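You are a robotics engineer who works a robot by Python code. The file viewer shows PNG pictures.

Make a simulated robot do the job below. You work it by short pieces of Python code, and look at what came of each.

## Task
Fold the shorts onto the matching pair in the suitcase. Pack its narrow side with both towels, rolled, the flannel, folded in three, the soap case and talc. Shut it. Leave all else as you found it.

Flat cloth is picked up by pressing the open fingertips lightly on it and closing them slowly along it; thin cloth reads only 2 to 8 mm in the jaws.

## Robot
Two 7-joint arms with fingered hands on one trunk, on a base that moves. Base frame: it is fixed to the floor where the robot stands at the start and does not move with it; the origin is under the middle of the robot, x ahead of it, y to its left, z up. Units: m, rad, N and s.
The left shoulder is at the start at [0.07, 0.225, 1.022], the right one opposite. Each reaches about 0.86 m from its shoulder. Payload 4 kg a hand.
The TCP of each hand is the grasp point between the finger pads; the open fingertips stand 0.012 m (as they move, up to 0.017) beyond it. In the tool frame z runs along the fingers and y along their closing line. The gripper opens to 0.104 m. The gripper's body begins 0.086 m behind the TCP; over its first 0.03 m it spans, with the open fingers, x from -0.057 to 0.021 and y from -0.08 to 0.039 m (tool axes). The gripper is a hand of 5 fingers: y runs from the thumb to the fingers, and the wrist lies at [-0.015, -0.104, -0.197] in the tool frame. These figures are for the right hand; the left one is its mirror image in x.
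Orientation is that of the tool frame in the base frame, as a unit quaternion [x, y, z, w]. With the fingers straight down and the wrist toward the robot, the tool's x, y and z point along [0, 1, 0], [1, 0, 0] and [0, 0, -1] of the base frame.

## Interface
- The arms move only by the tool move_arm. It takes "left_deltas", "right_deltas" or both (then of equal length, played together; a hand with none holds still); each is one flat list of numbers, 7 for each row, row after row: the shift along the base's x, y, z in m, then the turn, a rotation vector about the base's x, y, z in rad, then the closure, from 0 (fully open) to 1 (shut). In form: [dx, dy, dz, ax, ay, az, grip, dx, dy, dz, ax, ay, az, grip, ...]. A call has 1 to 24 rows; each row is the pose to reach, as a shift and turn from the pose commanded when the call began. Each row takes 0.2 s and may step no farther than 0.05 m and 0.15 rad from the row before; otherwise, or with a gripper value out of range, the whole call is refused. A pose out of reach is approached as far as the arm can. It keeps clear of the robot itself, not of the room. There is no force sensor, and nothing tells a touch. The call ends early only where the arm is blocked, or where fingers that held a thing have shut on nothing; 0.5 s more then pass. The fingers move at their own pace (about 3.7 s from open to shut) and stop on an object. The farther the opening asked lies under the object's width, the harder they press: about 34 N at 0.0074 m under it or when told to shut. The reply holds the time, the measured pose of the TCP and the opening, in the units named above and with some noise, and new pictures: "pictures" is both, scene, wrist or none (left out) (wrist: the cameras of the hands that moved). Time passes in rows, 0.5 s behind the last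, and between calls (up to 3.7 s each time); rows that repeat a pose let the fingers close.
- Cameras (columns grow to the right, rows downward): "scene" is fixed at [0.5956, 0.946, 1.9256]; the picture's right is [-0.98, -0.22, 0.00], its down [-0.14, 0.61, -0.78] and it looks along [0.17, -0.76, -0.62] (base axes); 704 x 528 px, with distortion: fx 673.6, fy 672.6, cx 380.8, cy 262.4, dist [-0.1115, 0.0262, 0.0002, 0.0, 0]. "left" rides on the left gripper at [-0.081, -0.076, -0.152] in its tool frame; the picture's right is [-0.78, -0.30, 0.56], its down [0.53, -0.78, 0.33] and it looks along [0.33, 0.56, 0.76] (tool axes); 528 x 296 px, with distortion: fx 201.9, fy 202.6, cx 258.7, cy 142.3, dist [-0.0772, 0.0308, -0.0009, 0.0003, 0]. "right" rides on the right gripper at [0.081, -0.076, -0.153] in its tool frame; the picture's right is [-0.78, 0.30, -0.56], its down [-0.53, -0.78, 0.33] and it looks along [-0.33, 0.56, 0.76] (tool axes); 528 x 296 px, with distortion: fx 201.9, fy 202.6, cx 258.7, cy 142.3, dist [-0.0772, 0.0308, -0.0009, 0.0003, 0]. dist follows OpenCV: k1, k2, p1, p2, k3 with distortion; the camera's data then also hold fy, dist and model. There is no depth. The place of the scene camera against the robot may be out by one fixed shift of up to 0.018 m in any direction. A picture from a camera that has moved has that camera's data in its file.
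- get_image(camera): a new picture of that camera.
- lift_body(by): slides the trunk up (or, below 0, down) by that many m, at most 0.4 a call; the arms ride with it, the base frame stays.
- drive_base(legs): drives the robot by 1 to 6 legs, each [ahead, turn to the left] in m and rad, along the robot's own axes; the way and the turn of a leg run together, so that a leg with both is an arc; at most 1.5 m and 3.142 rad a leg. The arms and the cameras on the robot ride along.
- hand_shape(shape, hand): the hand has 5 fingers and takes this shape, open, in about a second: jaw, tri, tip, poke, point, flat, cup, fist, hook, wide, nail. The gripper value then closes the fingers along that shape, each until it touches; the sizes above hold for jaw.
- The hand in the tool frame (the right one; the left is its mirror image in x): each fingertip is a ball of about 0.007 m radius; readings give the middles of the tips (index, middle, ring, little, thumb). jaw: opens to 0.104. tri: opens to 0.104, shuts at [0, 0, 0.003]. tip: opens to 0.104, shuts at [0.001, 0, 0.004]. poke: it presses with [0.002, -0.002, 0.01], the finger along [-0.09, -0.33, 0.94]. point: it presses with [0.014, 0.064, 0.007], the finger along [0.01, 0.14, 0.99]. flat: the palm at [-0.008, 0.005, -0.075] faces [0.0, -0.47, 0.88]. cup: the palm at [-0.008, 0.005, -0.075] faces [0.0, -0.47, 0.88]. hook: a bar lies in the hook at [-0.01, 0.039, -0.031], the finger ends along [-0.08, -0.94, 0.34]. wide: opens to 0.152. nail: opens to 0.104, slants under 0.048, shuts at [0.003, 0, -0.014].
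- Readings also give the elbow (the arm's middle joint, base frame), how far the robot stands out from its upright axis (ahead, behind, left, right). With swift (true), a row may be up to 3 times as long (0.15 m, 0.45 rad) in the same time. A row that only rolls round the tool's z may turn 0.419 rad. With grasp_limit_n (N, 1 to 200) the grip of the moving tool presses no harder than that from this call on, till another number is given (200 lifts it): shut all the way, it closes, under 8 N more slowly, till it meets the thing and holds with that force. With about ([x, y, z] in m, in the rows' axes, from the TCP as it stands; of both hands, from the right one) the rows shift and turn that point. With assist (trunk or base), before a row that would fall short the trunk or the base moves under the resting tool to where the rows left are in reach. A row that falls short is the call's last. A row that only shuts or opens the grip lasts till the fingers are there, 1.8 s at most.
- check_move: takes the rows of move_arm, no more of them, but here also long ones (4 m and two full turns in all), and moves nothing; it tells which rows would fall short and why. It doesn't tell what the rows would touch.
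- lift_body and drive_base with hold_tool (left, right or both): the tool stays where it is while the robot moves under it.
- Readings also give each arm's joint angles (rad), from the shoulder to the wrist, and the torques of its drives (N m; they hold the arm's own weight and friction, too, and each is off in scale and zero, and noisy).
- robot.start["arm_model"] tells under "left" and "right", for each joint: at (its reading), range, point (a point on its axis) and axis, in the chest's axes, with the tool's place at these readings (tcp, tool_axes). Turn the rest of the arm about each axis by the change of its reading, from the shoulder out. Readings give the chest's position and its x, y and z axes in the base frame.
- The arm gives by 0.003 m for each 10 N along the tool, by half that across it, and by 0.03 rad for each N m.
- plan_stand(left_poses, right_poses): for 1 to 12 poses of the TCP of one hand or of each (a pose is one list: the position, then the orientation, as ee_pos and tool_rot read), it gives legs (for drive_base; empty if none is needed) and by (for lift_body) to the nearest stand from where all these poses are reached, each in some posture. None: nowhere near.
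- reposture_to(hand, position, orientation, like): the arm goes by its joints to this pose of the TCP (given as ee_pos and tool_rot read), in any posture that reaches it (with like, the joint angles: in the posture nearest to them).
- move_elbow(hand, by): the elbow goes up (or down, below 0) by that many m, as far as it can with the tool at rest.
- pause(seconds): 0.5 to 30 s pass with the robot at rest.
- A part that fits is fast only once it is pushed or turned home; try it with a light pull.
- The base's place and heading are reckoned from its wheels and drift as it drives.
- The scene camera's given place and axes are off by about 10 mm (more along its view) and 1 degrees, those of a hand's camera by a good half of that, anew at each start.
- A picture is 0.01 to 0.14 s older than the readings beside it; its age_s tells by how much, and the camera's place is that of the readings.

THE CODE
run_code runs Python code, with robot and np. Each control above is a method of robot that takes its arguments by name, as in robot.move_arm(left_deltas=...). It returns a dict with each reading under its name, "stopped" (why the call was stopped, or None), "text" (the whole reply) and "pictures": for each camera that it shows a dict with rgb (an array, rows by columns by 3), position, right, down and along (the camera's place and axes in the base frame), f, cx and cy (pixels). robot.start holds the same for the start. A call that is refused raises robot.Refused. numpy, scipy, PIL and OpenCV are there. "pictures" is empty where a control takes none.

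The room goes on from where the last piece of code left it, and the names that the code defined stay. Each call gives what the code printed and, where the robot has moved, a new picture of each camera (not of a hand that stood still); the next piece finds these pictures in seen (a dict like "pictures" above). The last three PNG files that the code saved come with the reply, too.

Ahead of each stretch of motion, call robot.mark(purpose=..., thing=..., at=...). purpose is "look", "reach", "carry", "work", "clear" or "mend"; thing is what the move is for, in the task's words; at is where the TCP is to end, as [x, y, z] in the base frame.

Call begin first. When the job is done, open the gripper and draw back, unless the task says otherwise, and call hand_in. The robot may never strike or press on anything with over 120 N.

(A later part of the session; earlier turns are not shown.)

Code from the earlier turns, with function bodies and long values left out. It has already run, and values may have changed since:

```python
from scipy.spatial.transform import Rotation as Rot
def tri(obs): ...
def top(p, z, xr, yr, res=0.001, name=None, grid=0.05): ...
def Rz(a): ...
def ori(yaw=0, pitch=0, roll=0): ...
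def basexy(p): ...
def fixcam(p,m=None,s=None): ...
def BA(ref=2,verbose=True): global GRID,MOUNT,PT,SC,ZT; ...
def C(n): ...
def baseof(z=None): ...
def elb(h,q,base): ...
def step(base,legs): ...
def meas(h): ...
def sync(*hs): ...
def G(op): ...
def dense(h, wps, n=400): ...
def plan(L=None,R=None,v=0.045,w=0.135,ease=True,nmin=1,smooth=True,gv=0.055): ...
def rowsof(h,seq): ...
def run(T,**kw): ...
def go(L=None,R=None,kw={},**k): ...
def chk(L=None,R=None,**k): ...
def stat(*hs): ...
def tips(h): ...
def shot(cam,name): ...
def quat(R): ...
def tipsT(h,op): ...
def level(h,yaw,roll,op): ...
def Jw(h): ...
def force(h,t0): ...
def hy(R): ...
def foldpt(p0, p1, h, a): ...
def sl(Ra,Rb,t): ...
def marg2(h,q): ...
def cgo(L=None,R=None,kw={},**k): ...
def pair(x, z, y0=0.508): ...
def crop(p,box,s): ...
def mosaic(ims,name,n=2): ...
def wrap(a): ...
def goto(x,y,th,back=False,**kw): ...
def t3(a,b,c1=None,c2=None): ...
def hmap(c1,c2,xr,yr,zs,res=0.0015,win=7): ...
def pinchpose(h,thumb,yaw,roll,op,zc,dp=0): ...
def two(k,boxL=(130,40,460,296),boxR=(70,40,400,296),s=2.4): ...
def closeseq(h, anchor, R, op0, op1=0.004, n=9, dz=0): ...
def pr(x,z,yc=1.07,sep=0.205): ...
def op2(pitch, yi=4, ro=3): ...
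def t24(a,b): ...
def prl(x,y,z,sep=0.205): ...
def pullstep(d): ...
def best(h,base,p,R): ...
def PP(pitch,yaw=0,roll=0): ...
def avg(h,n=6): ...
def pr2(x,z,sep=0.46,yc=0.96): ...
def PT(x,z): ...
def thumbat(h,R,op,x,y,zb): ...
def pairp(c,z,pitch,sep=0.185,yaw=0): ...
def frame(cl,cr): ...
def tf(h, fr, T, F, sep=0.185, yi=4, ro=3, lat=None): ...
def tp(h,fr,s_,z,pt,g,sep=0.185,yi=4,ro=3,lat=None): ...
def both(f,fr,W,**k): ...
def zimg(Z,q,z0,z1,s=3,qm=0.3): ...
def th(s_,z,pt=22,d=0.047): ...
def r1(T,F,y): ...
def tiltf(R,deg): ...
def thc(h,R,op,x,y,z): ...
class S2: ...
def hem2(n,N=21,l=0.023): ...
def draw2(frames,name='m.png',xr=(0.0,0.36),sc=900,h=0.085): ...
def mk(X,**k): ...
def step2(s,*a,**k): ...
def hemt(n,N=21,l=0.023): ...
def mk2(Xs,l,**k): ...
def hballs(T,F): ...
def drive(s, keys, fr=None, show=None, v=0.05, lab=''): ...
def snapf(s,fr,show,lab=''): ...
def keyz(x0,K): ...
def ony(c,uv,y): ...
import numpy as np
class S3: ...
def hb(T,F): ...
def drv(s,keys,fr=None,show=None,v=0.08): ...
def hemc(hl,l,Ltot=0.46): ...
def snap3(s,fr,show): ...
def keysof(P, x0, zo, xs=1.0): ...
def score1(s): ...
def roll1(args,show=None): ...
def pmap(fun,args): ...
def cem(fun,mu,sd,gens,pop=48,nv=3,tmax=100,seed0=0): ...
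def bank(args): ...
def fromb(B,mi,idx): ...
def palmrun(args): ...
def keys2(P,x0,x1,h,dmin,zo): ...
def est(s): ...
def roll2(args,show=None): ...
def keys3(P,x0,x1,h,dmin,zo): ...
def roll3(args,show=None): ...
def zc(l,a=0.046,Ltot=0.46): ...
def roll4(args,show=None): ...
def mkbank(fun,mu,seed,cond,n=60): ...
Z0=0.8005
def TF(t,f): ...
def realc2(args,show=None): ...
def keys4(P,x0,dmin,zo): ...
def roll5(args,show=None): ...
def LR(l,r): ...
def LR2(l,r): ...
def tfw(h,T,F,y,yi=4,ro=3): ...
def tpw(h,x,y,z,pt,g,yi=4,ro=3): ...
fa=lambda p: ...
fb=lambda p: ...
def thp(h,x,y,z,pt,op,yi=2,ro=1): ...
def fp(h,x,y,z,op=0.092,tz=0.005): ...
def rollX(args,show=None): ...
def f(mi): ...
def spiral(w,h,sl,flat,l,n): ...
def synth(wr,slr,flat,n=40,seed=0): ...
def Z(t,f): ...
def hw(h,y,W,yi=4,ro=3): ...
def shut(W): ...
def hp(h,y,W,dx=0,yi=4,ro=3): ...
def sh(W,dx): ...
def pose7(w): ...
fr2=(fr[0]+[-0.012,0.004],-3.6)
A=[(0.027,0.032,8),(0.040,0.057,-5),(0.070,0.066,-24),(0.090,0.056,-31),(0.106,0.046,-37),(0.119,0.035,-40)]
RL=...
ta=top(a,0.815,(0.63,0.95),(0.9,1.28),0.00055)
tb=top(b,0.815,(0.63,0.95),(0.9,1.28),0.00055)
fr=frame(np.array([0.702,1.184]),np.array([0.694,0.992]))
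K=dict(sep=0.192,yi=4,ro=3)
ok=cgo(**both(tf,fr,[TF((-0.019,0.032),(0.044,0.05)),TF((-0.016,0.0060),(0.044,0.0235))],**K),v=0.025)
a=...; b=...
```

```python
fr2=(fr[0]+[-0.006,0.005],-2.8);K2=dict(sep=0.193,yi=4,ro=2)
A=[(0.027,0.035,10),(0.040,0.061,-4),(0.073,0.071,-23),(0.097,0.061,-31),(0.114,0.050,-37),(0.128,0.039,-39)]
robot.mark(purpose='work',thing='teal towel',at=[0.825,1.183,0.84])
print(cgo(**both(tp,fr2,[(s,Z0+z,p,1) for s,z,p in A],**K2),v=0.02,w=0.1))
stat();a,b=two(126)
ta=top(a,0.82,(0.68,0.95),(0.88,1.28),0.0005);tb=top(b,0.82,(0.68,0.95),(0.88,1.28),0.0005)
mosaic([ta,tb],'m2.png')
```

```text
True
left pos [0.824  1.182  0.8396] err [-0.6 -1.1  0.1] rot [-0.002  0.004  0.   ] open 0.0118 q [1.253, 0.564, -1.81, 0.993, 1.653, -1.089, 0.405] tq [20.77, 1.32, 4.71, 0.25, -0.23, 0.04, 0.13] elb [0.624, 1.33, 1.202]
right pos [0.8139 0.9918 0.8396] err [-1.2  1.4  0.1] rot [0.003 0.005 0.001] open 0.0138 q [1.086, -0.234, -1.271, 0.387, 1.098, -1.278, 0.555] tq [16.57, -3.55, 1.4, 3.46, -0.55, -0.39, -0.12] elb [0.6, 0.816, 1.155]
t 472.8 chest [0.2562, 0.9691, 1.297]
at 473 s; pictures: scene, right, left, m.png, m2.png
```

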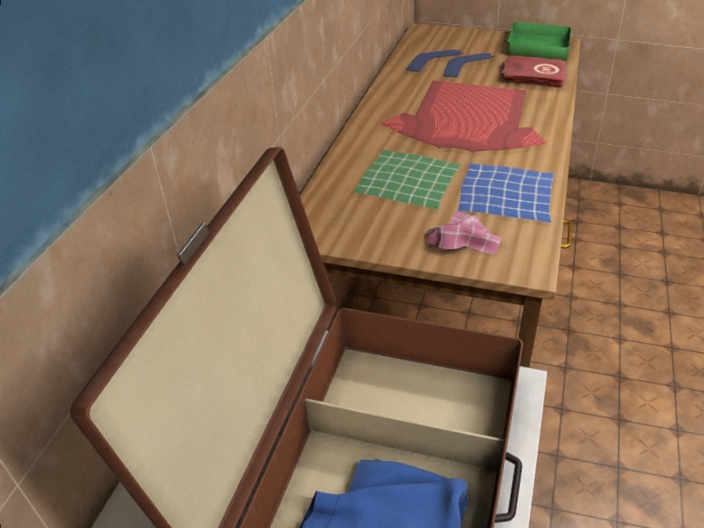

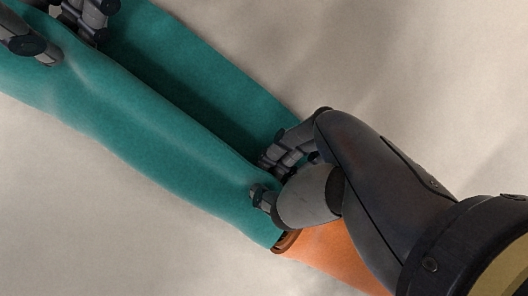

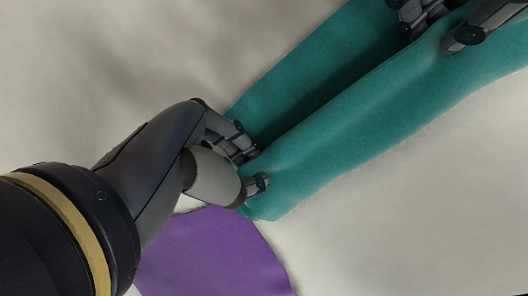

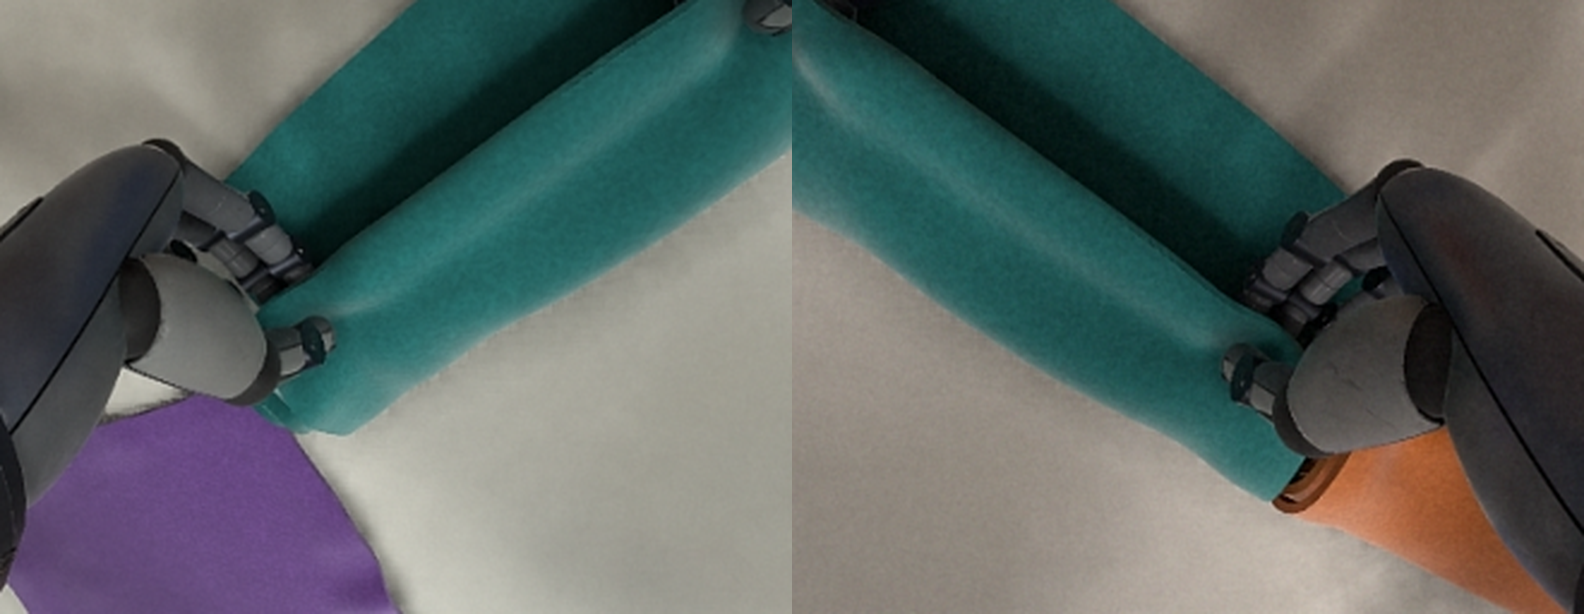

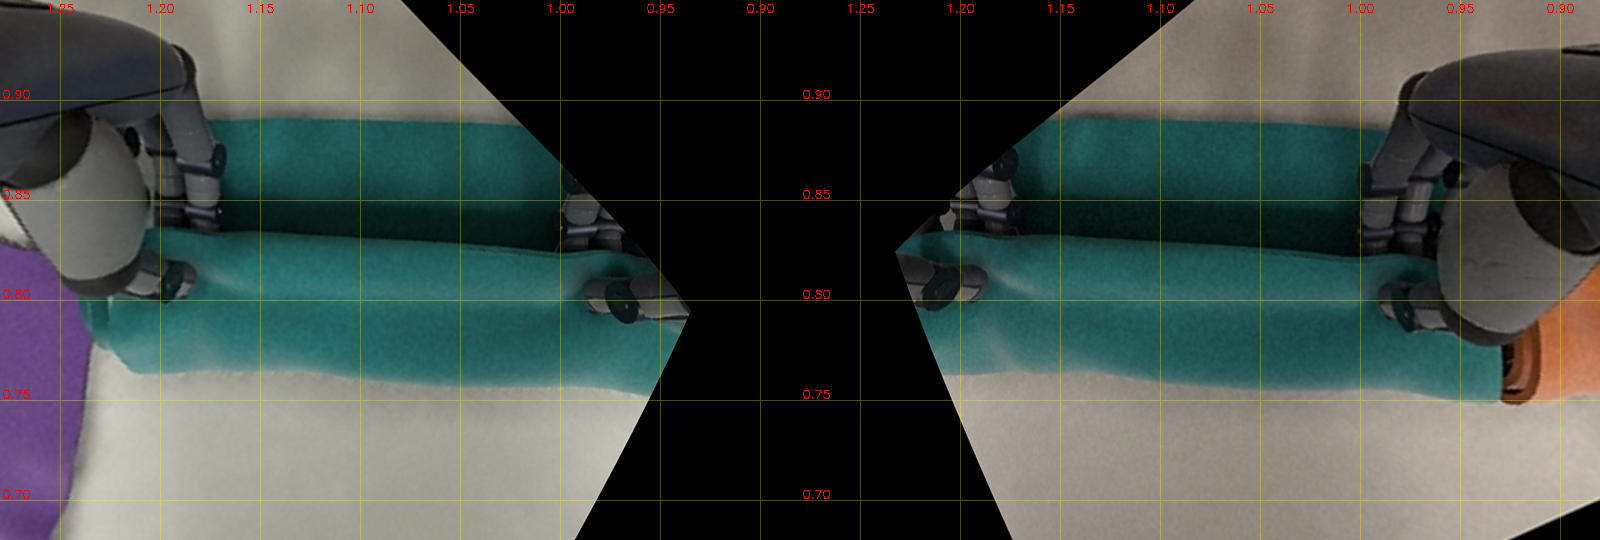

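```python
robot.mark(purpose='clear',thing='teal towel',at=[0.85,1.18,0.87])
W=both(tf,fr2,[TF((0.122,0.041),(0.158,0.026)),TF((0.126,0.037),(0.178,0.032)),TF((0.126,0.064),(0.186,0.068))],**K2)
W['L']+=[tfw('left',*Z((0.755,0.085),(0.865,0.085)),1.122,-2,2)]
W['R']+=[tfw('right',*Z((0.745,0.085),(0.853,0.085)),0.838,-1,2)]
print(cgo(L=W['L'][:3],R=W['R'][:3],v=0.025,w=0.12))
robot.mark(purpose='reach',thing='both towels',at=[0.81,1.122,0.888])
print(cgo(L=W['L'][3:],R=W['R'][3:],v=0.04))
stat();a,b=two(127,(100,0,528,296),(0,0,428,296),2.0)
ta=top(a,0.81,(0.68,0.98),(0.6,1.3),0.0008);tb=top(b,0.81,(0.68,0.98),(0.6,1.3),0.0008)
mosaic([ta,tb],'m2.png',n=1)
```

```text
True
True
left pos [0.8095 1.1235 0.8889] err [-0.4 -0.5  0.1] rot [-0.003 -0.003 -0.002] open 0.0962 q [1.169, 0.817, -1.742, 1.831, 0.452, -1.04, 1.545] tq [15.16, 0.17, 7.35, 2.16, -0.35, 0.21, 0.1] elb [0.575, 1.401, 1.201]
right pos [0.7984 0.8373 0.889 ] err [-0.6  0.3  0.2] rot [-0.001 -0.002 -0.003] open 0.0955 q [1.082, 0.602, -1.613, 1.745, 0.447, -1.112, 1.407] tq [12.97, 1.53, 4.68, 4.13, -0.97, -0.04, 0.04] elb [0.55, 0.553, 1.165]
t 477.5 chest [0.2566, 0.9686, 1.2982]
at 478 s; pictures: scene, right, left, m.png, m2.png
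```

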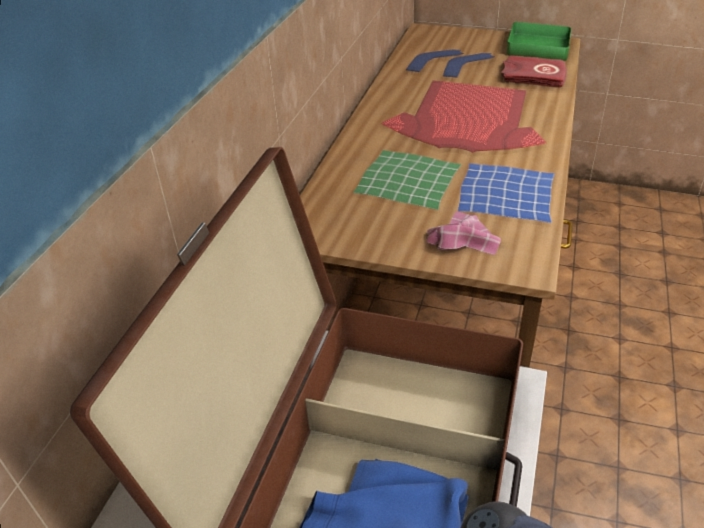

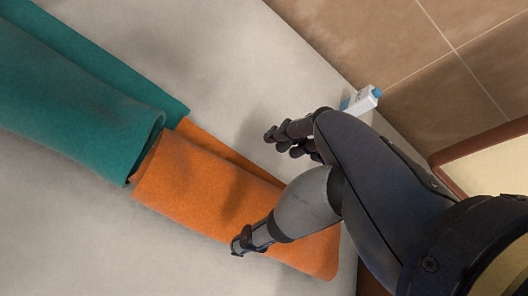

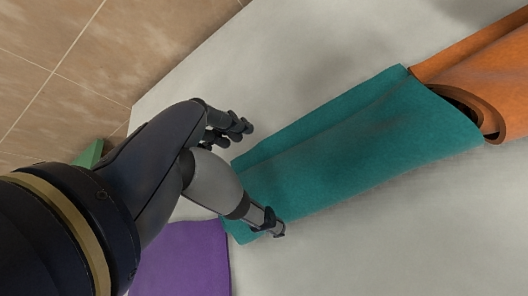

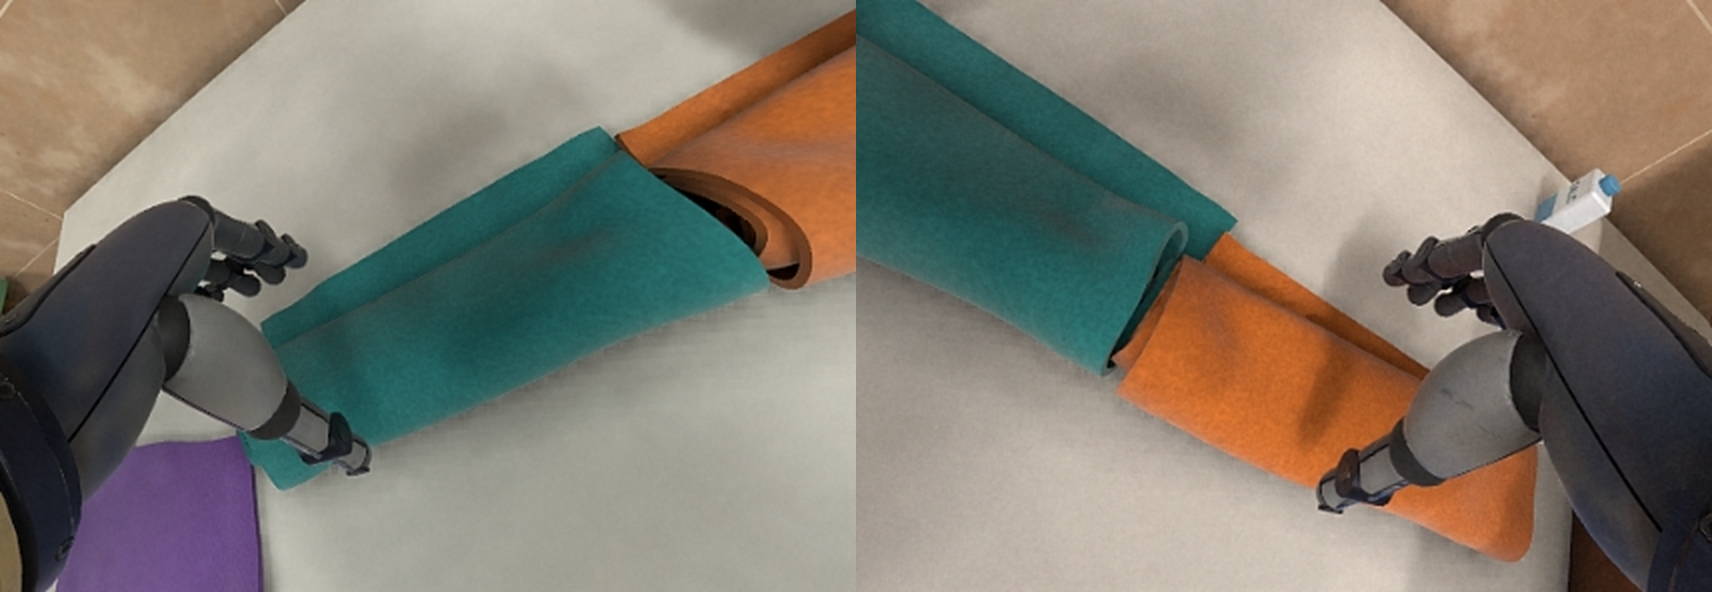

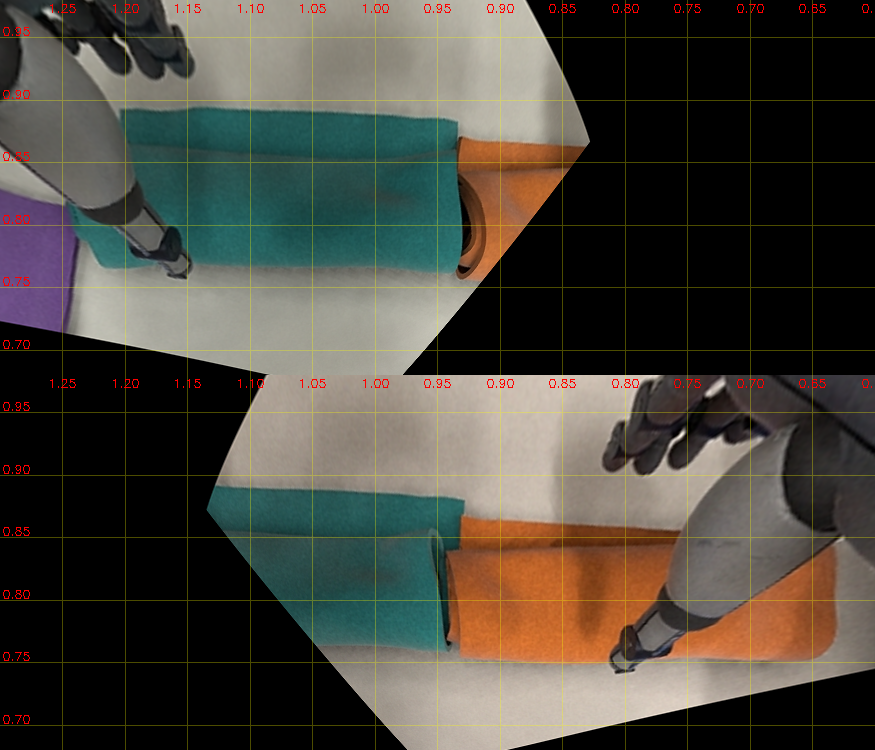

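```python
robot.mark(purpose='work',thing='both towels',at=[0.795,1.075,0.828])
xl,xr=0.765,0.751;yl,yr=1.072,0.793
A0=[((-0.019,0.045),(0.046,0.063)),((-0.016,0.006),(0.046,0.0262))]
ok=cgo(L=hw('left',yl,sh(A0,xl),2),R=hw('right',yr,sh(A0,xr),-2),v=0.03)
print(ok,tips('left').round(4),tips('right').round(4))
A1=[((0.009,0.0058),(0.046,0.0245)),((0.014,0.016),(0.045,0.0265))]
print(cgo(L=shut(hw('left',yl,sh(A1,xl),2)),R=shut(hw('right',yr,sh(A1,xr),-2)),gv=0.04,kw=dict(grasp_limit_n=12)))
stat();a,b=two(128,(100,0,528,296),(0,0,428,296),2.0)
```

```text
True [[0.8085 1.0636 0.8308]
 [0.8093 1.0807 0.8307]
 [0.8072 1.0969 0.833 ]
 [0.8052 1.1104 0.8435]
 [0.7477 1.0713 0.81  ]] [[0.7952 0.7983 0.8297]
 [0.7973 0.781  0.8295]
 [0.793  0.7653 0.8313]
 [0.7896 0.7488 0.8412]
 [0.7346 0.7945 0.8093]]
True
left pos [0.793  1.0708 0.8267] err [-0.3 -0.8  1.8] rot [ 0.001 -0.002 -0.007] open 0.0195 q [0.906, 0.665, -1.806, 1.747, -0.283, -1.121, 1.916] tq [11.36, 0.51, 4.15, 2.73, -0.04, -0.07, 0.18] elb [0.564, 1.363, 1.126]
right pos [0.7789 0.7931 0.8261] err [-0.4  0.8  1.2] rot [-0.003 -0.007  0.003] open 0.0214 q [0.782, 0.719, -1.635, 1.738, -0.34, -0.979, 1.815] tq [9.64, 3.67, 3.32, 4.21, -0.48, -0.4, -0.1] elb [0.481, 0.526, 1.111]
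t 483.6 chest [0.2558, 0.9689, 1.2976]
at 484 s; pictures: scene, right, left, m.png
```

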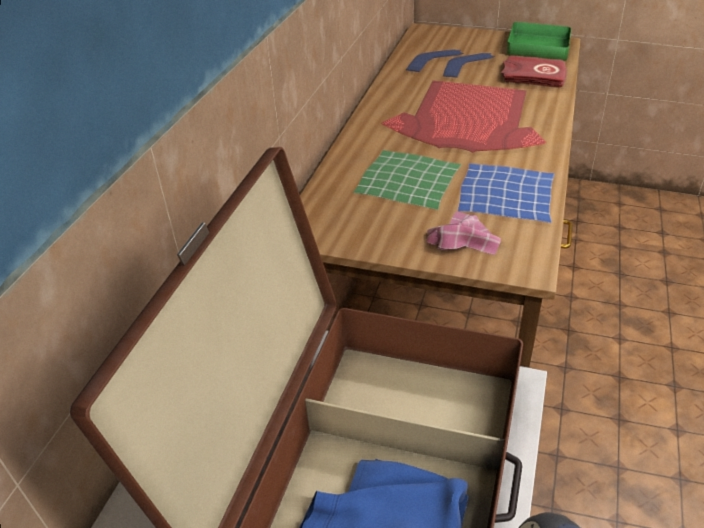

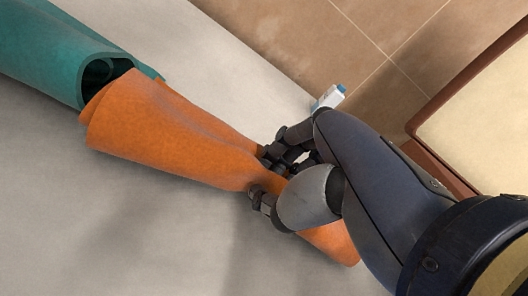

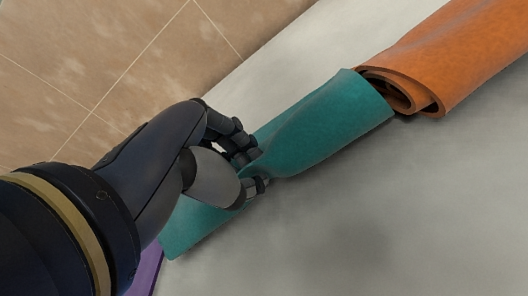

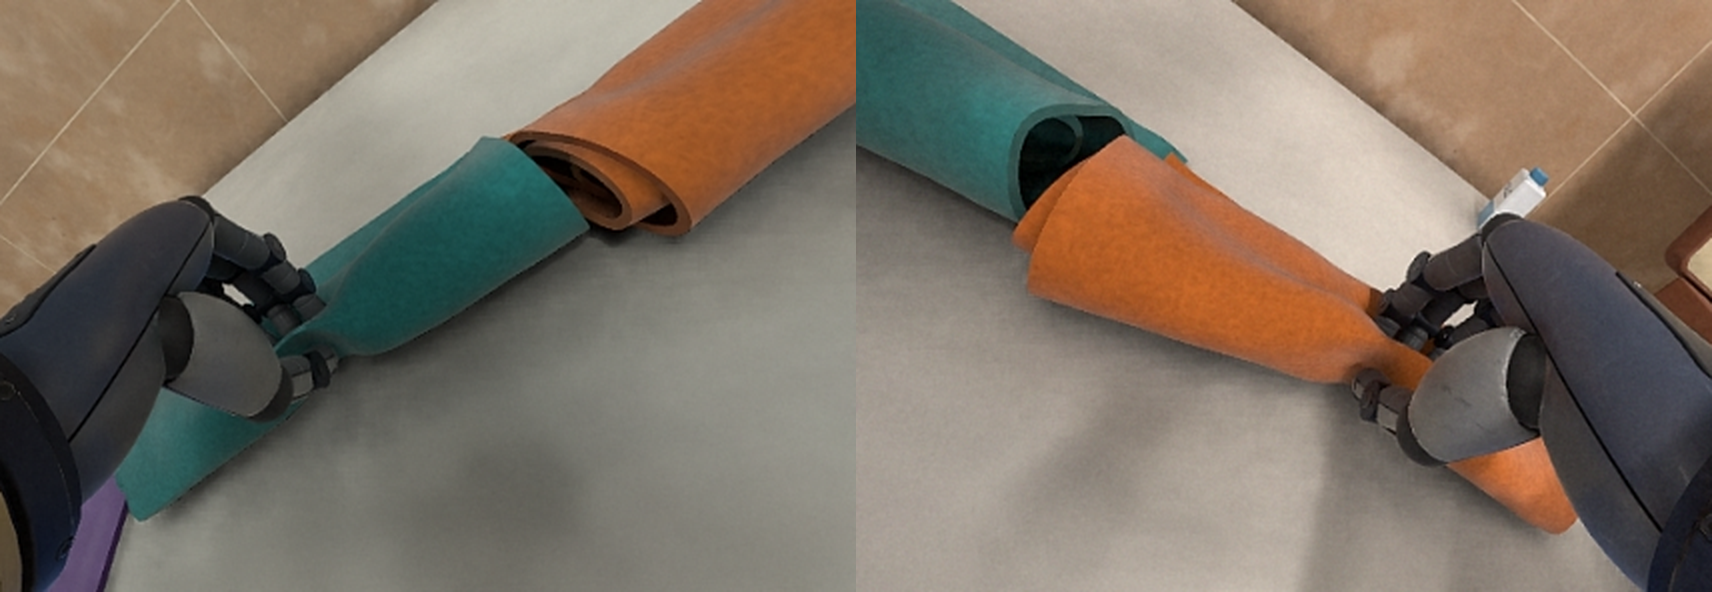

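```python
B1=[(0.755,0.040,12),(0.718,0.066,-6),(0.735,0.077,-24)]
robot.mark(purpose='work',thing='both towels',at=[0.80,1.062,0.84])
print(cgo(L=hp('left',1.064,B1,0,2),R=hp('right',0.786,B1,-0.014,-2),v=0.022,w=0.1))
stat();a,b=two(129,(100,0,528,296),(0,0,428,296),2.0)
```

```text
True
left pos [0.7348 1.0633 0.8781] err [-0.2 -0.7  0.6] rot [-0.002  0.001 -0.   ] open 0.0186 q [1.192, 0.679, -1.698, 1.765, 0.99, -1.148, 1.295] tq [16.27, 0.42, 7.09, 2.55, -0.1, 0.23, 0.24] elb [0.602, 1.364, 1.195]
right pos [0.7208 0.7863 0.8772] err [-0.2  0.3 -0.3] rot [ 0.003  0.001 -0.005] open 0.0144 q [1.161, 0.728, -1.649, 1.754, 0.995, -1.159, 1.157] tq [12.93, 2.18, 4.79, 3.73, -0.37, 0.14, 0.01] elb [0.535, 0.52, 1.192]
t 486.1 chest [0.2566, 0.9688, 1.2969]
at 486 s; pictures: scene, right, left, m.png
```

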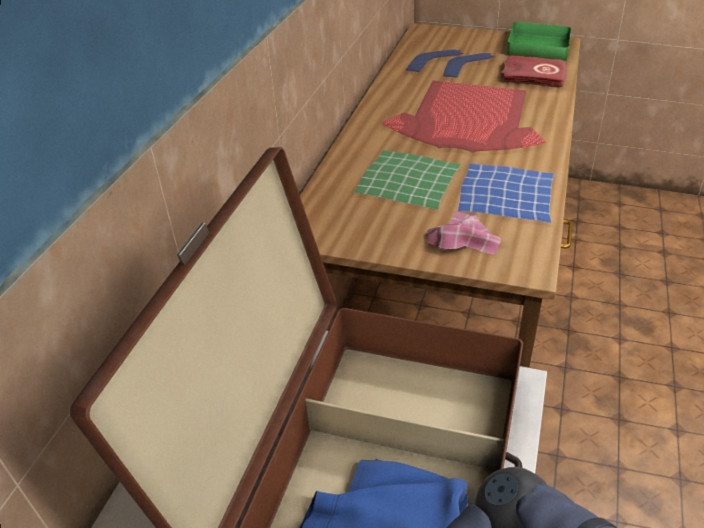

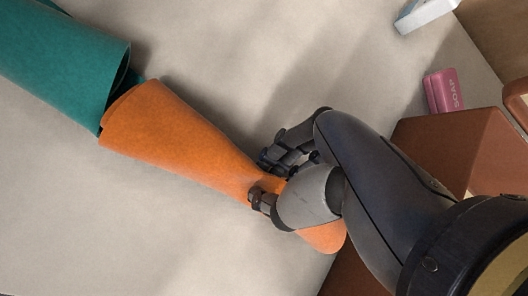

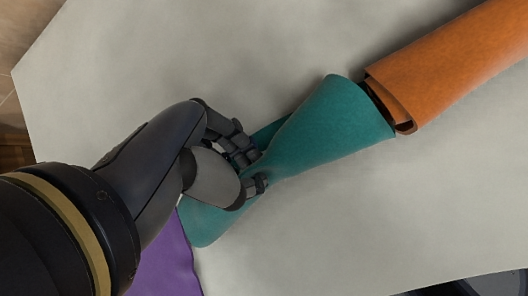

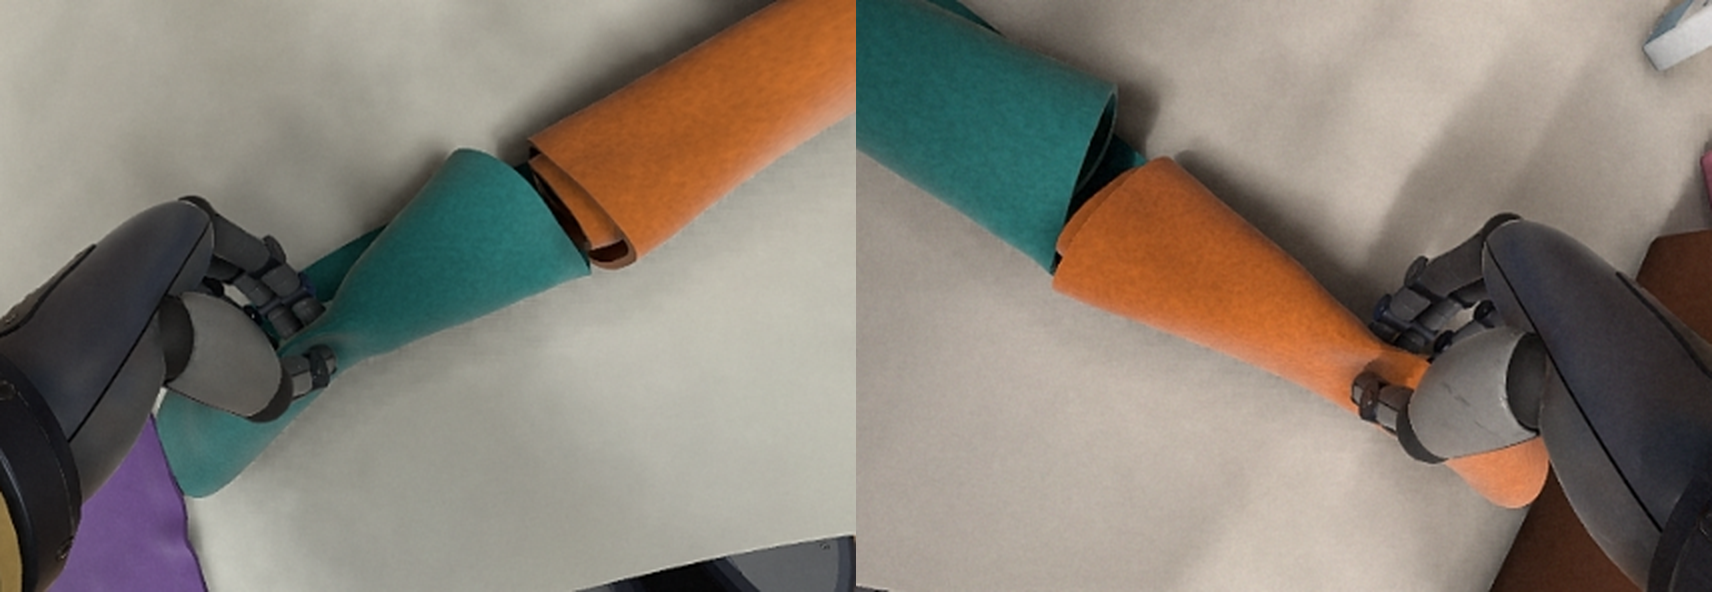

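```python
mosaic([crop(a,(300,40,450,160),6),crop(b,(60,20,210,170),6)],'z7.png')
fa=lambda p:(100+p[0]/2,p[1]/2);fb=lambda p:((p[0]-856)/2,p[1]/2)
for nm,l,r in [('teal front',(455,150),(1114,88)),('teal rear',(590,272),(1053,273)),('or front',(528,140),(1168,157)),('or rear',(636,258),(1054,288))]:
    X,e=tri([(a,fa(l)),(b,fb(r))]);print(nm,X.round(4),e.round(4))
ta=top(a,0.803,(0.62,0.92),(0.6,1.3),0.0008);tb=top(b,0.803,(0.62,0.92),(0.6,1.3),0.0008)
mosaic([ta,tb],'m2.png',n=1)
```

```text
teal front [0.7794 0.952  0.8408] [0.0018 0.0018]
teal rear [0.6903 0.933  0.8307] [0.0009 0.0009]
or front [0.7647 0.9185 0.8317] [0.0003 0.0003]
or rear [0.6884 0.9212 0.8568] [0.0008 0.0008]
at 486 s; pictures: z7.png, m2.png
```

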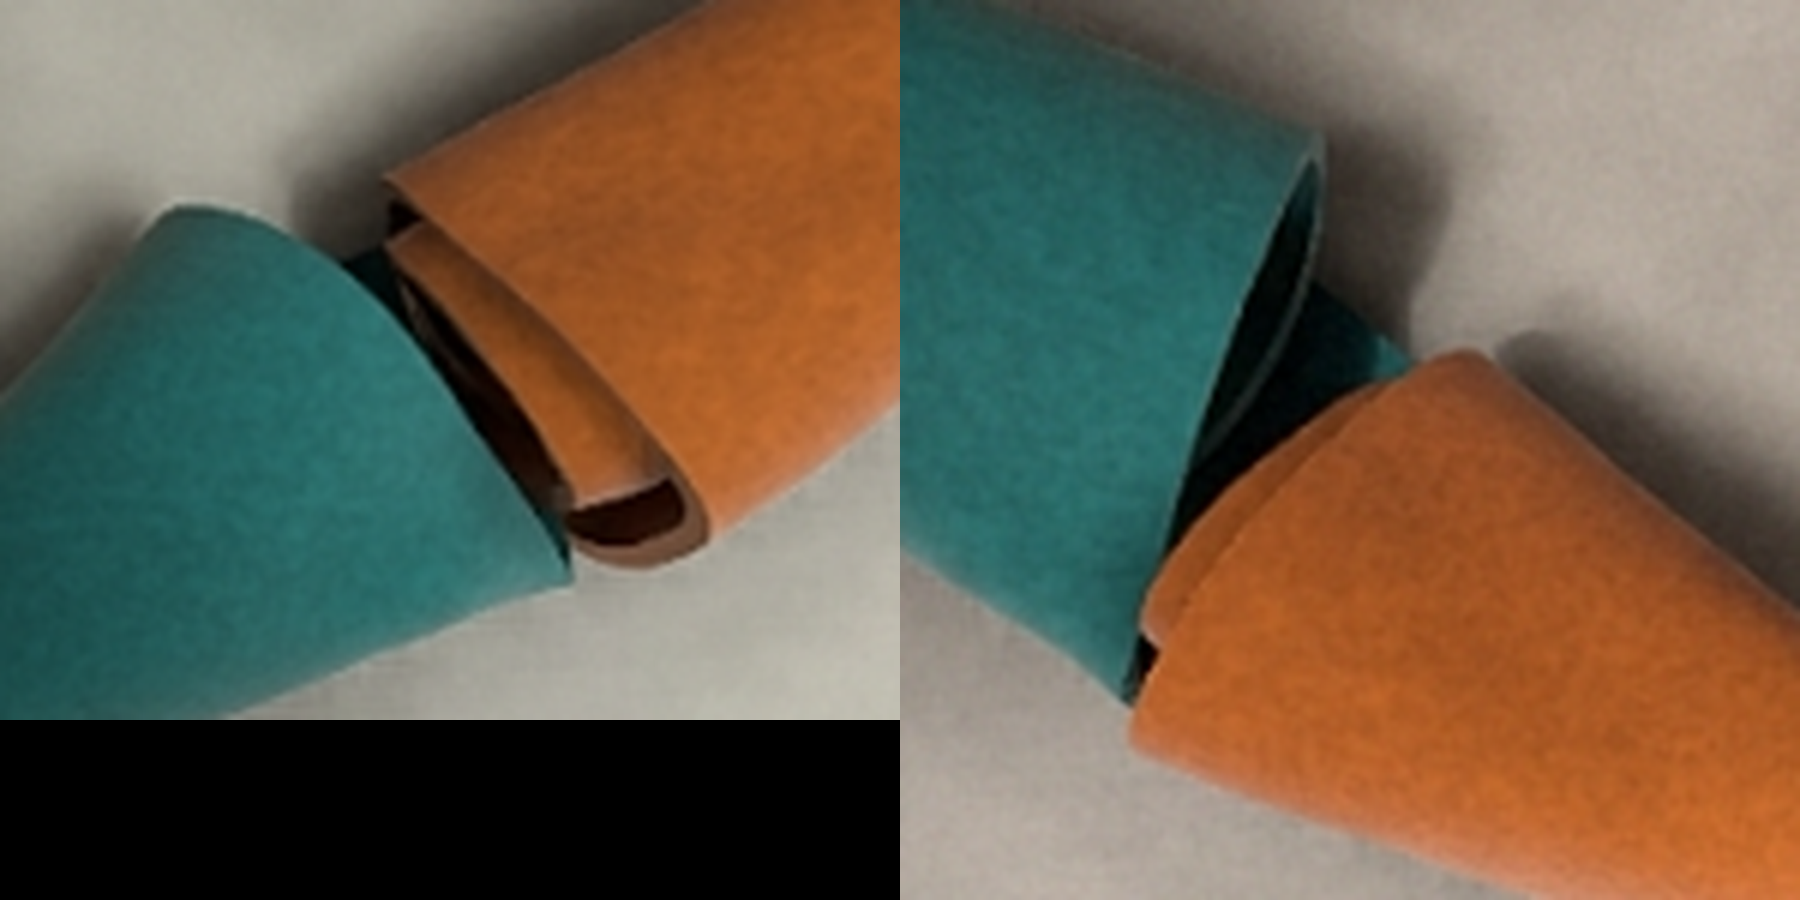

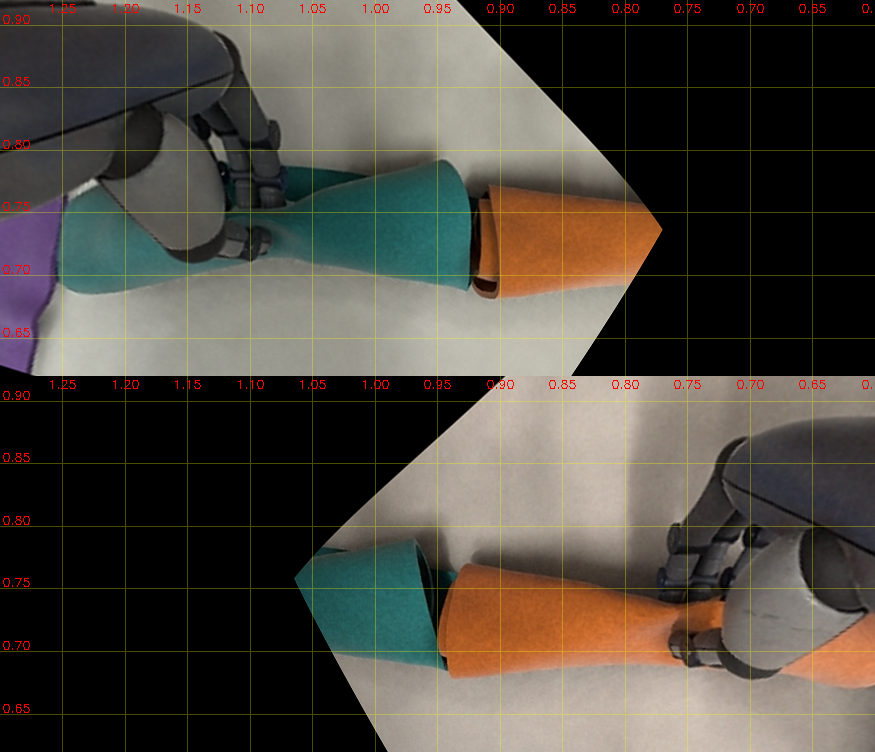

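```python
B2=[(0.762,0.064,-31),(0.785,0.052,-37),(0.804,0.041,-41)]
print(cgo(L=hp('left',1.063,B2,0,2),R=hp('right',0.785,B2,-0.014,-2),v=0.022,w=0.1))
a,b=two(130,(100,0,528,296),(0,0,428,296),2.0)
REL=[((0.799,0.042),(0.836,0.026)),((0.806,0.038),(0.858,0.032)),((0.810,0.064),(0.870,0.069))]
print(cgo(L=hw('left',1.063,REL,2),R=hw('right',0.785,sh(REL,-0.014),-2),v=0.025,w=0.12))
robot.mark(purpose='reach',thing='both towels',at=[0.755,1.105,0.88])
H=[((0.722,0.072),(0.790,0.088))]
print(cgo(L=hw('left',1.105,H,2),R=hw('right',0.825,sh(H,-0.014),-2),v=0.035))
a,b=two(131,(100,0,528,296),(0,0,428,296),2.0)
ta=top(a,0.815,(0.66,0.92),(0.6,1.3),0.0007);tb=top(b,0.815,(0.66,0.92),(0.6,1.3),0.0007)
mosaic([ta,tb],'m2.png',n=1)
```

```text
True
True
True
at 492 s; pictures: scene, right, left, m.png, m2.png
```

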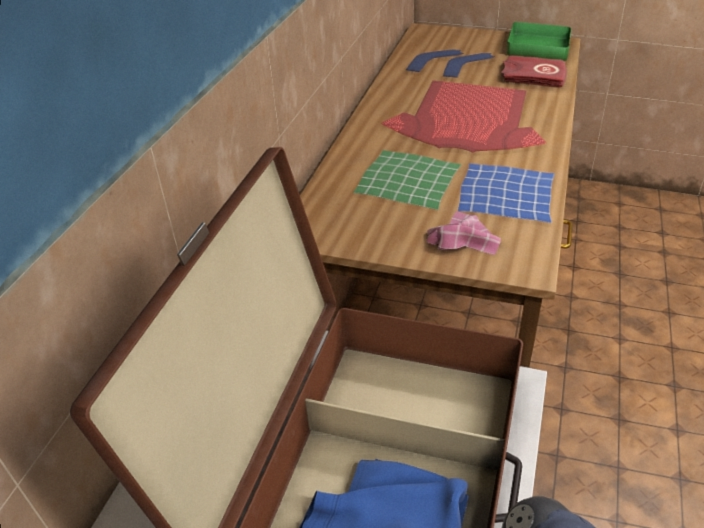

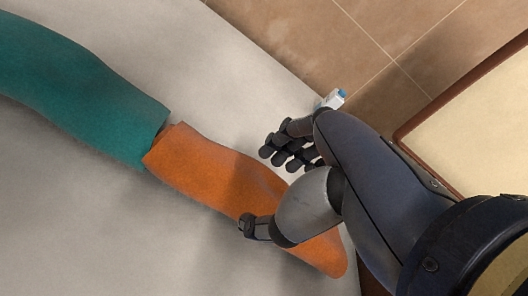

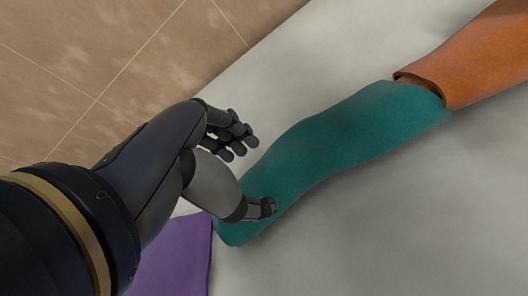

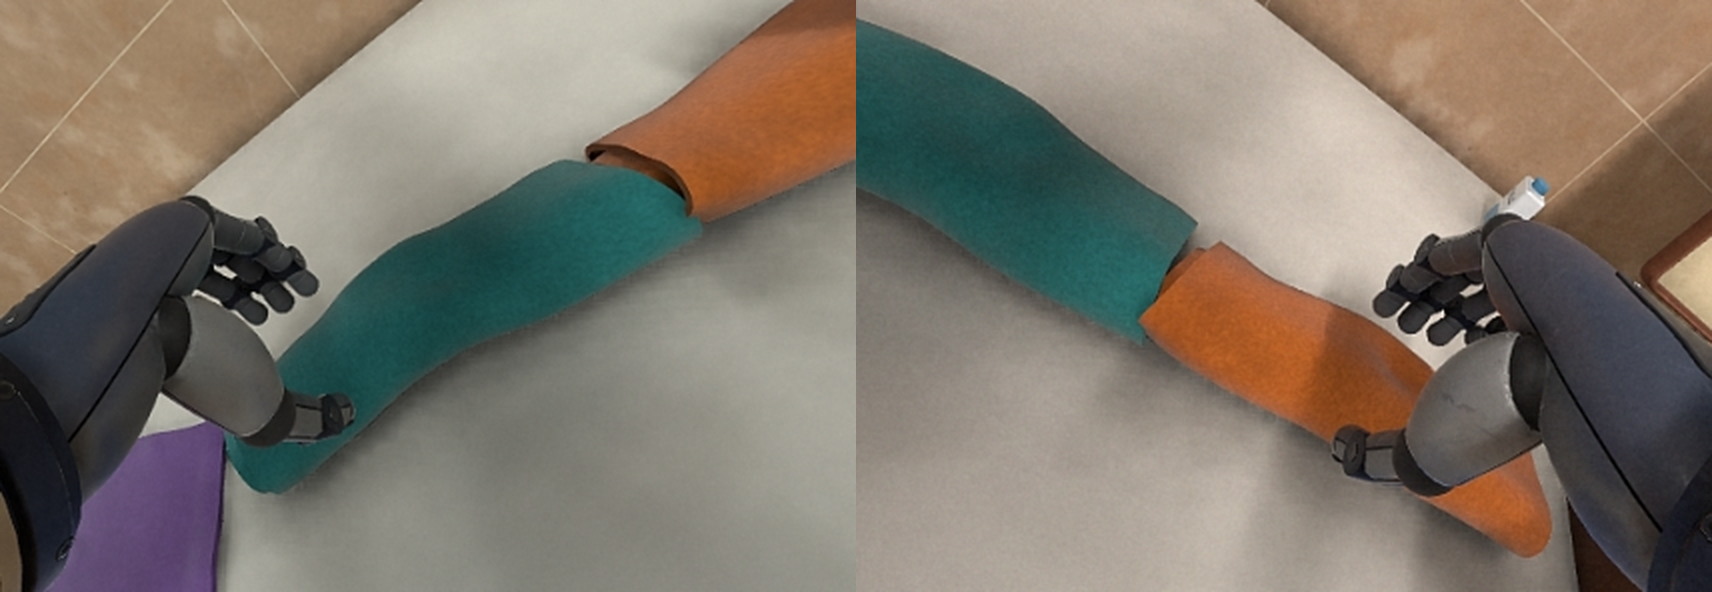

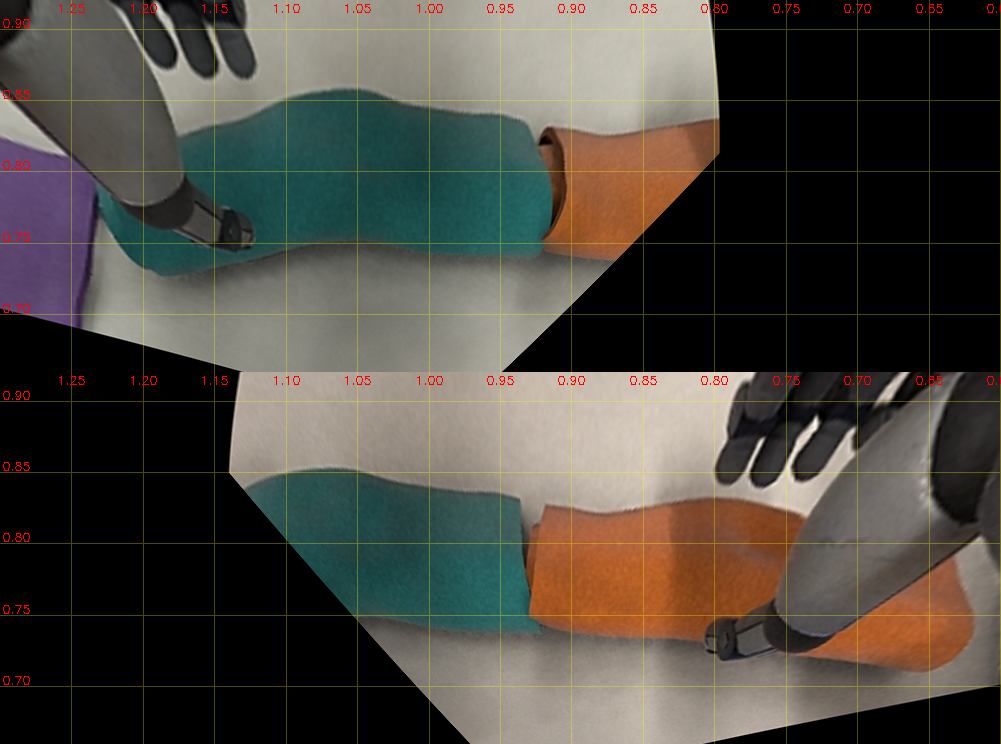

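```python
def hinge(P,az,th,z,pt,dl,ao=0.095,at=0.19,g=(1,1)):
    # P link (xy), az direction the rolls point when shut (deg), th swing of each roll 0..90, dl axis-to-link offset
    out=[]
    for h,s,a_,ro,gg in(('left',1,at,5,g[0]),('right',-1,ao,-2,g[1])):
        yaw=az-s*th;Q=Rz(np.radians(yaw));p=np.r_[P,z]+Q@np.array([-dl,s*a_,0])
        out.append((p,Q@Rot.from_euler('y',-pt,degrees=True).as_matrix()@ori(0,0,-s*ro),gg))
    return out
HS=[hinge(np.array(P),az,th,z,pt,dl) for P,az,th,z,pt,dl in[((0.80,0.928),-1,0,0.89,-10,0.036),((0.75,0.932),-2,25,0.92,-13,0.036),((0.68,0.938),-3,58,0.95,-14,0.036),((0.61,0.945),-3.7,90,0.97,-14,0.036)]]
for w in HS: print(w[0][0].round(3),w[1][0].round(3))
r=chk(L=[w[0] for w in HS],R=[w[1] for w in HS])
w=hinge(np.array((0.61,0.945)),-3.7,90,0.86,-14,0.038)
r=chk(L=[x[0] for x in HS]+[w[0]],R=[x[1] for x in HS]+[w[1]])
```

```text
[0.767 1.119 0.89 ] [0.762 0.834 0.89 ]
[0.804 1.118 0.92 ] [0.754 0.83  0.92 ]
[0.829 1.062 0.95 ] [0.737 0.854 0.95 ]
[0.802 0.969 0.97 ] [0.702 0.903 0.97 ]
23 rows: every row is in reach
left fingertips at the last pose, as now bent (base frame): [[0.793, 0.936, 0.959], [0.81, 0.936, 0.957], [0.827, 0.933, 0.959], [0.842, 0.927, 0.969], [0.803, 1.003, 0.976]]
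right fingertips at the last pose, as now bent (base frame): [[0.698, 0.936, 0.957], [0.715, 0.935, 0.958], [0.732, 0.936, 0.962], [0.747, 0.941, 0.973], [0.699, 0.868, 0.975]]
26 rows: every row is in reach
left fingertips at the last pose, as now bent (base frame): [[0.793, 0.938, 0.849], [0.81, 0.938, 0.847], [0.827, 0.935, 0.849], [0.842, 0.929, 0.859], [0.803, 1.005, 0.866]]
right fingertips at the last pose, as now bent (base frame): [[0.698, 0.934, 0.847], [0.715, 0.933, 0.848], [0.732, 0.934, 0.852], [0.746, 0.939, 0.863], [0.699, 0.866, 0.865]]
at 492 s; pictures: scene
```

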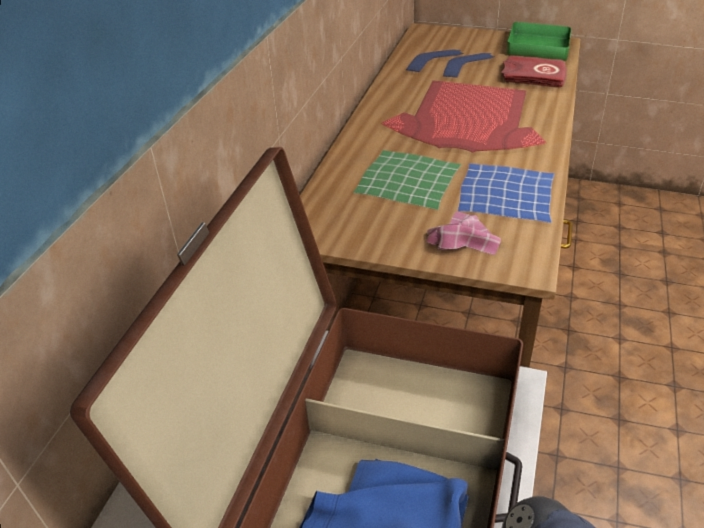

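```python
robot.mark(purpose='reach',thing='both towels',at=[0.772,1.118,0.828])
xl,xr=0.741,0.733;yl,yr=1.118,0.833
A0=[((-0.019,0.042),(0.052,0.061)),((-0.016,0.006),(0.052,0.0262))]
ok=cgo(L=hw('left',yl,sh(A0,xl),-3,5),R=hw('right',yr,sh(A0,xr),0,-2),v=0.03)
print(ok,tips('left').round(4),tips('right').round(4))
A1=[((0.012,0.0062),(0.052,0.0245)),((0.018,0.016),(0.050,0.0265))]
print(cgo(L=shut(hw('left',yl,sh(A1,xl),-3,5)),R=shut(hw('right',yr,sh(A1,xr),0,-2)),gv=0.04,kw=dict(grasp_limit_n=16)))
stat();a,b=two(132,(100,0,528,296),(0,0,428,296),2.0)
```

```text
True [[0.792  1.1155 0.8313]
 [0.7917 1.132  0.8292]
 [0.7895 1.149  0.8319]
 [0.7879 1.1637 0.8421]
 [0.7248 1.1177 0.8098]] [[0.7833 0.8402 0.8294]
 [0.7841 0.8231 0.8297]
 [0.7822 0.8059 0.835 ]
 [0.7808 0.7912 0.8466]
 [0.716  0.8346 0.8095]]
True
left pos [0.7733 1.1183 0.8265] err [-0.5 -0.8  1.6] rot [-0.006 -0.001 -0.006] open 0.0243 q [0.846, 0.808, -1.775, 1.833, -0.342, -1.094, 2.014] tq [10.08, 1.43, 4.42, 2.89, -0.14, -0.01, 0.14] elb [0.534, 1.4019, 1.134]
right pos [0.765  0.8339 0.8258] err [-0.8  0.8  0.9] rot [ 0.002 -0.005  0.005] open 0.019 q [0.806, 0.6, -1.691, 1.754, -0.295, -1.161, 1.73] tq [9.93, 2.1, 3.09, 4.94, -0.7, -0.37, -0.02] elb [0.503, 0.557, 1.099]
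t 497.1 chest [0.2558, 0.9689, 1.2969]
at 497 s; pictures: scene, right, left, m.png
```

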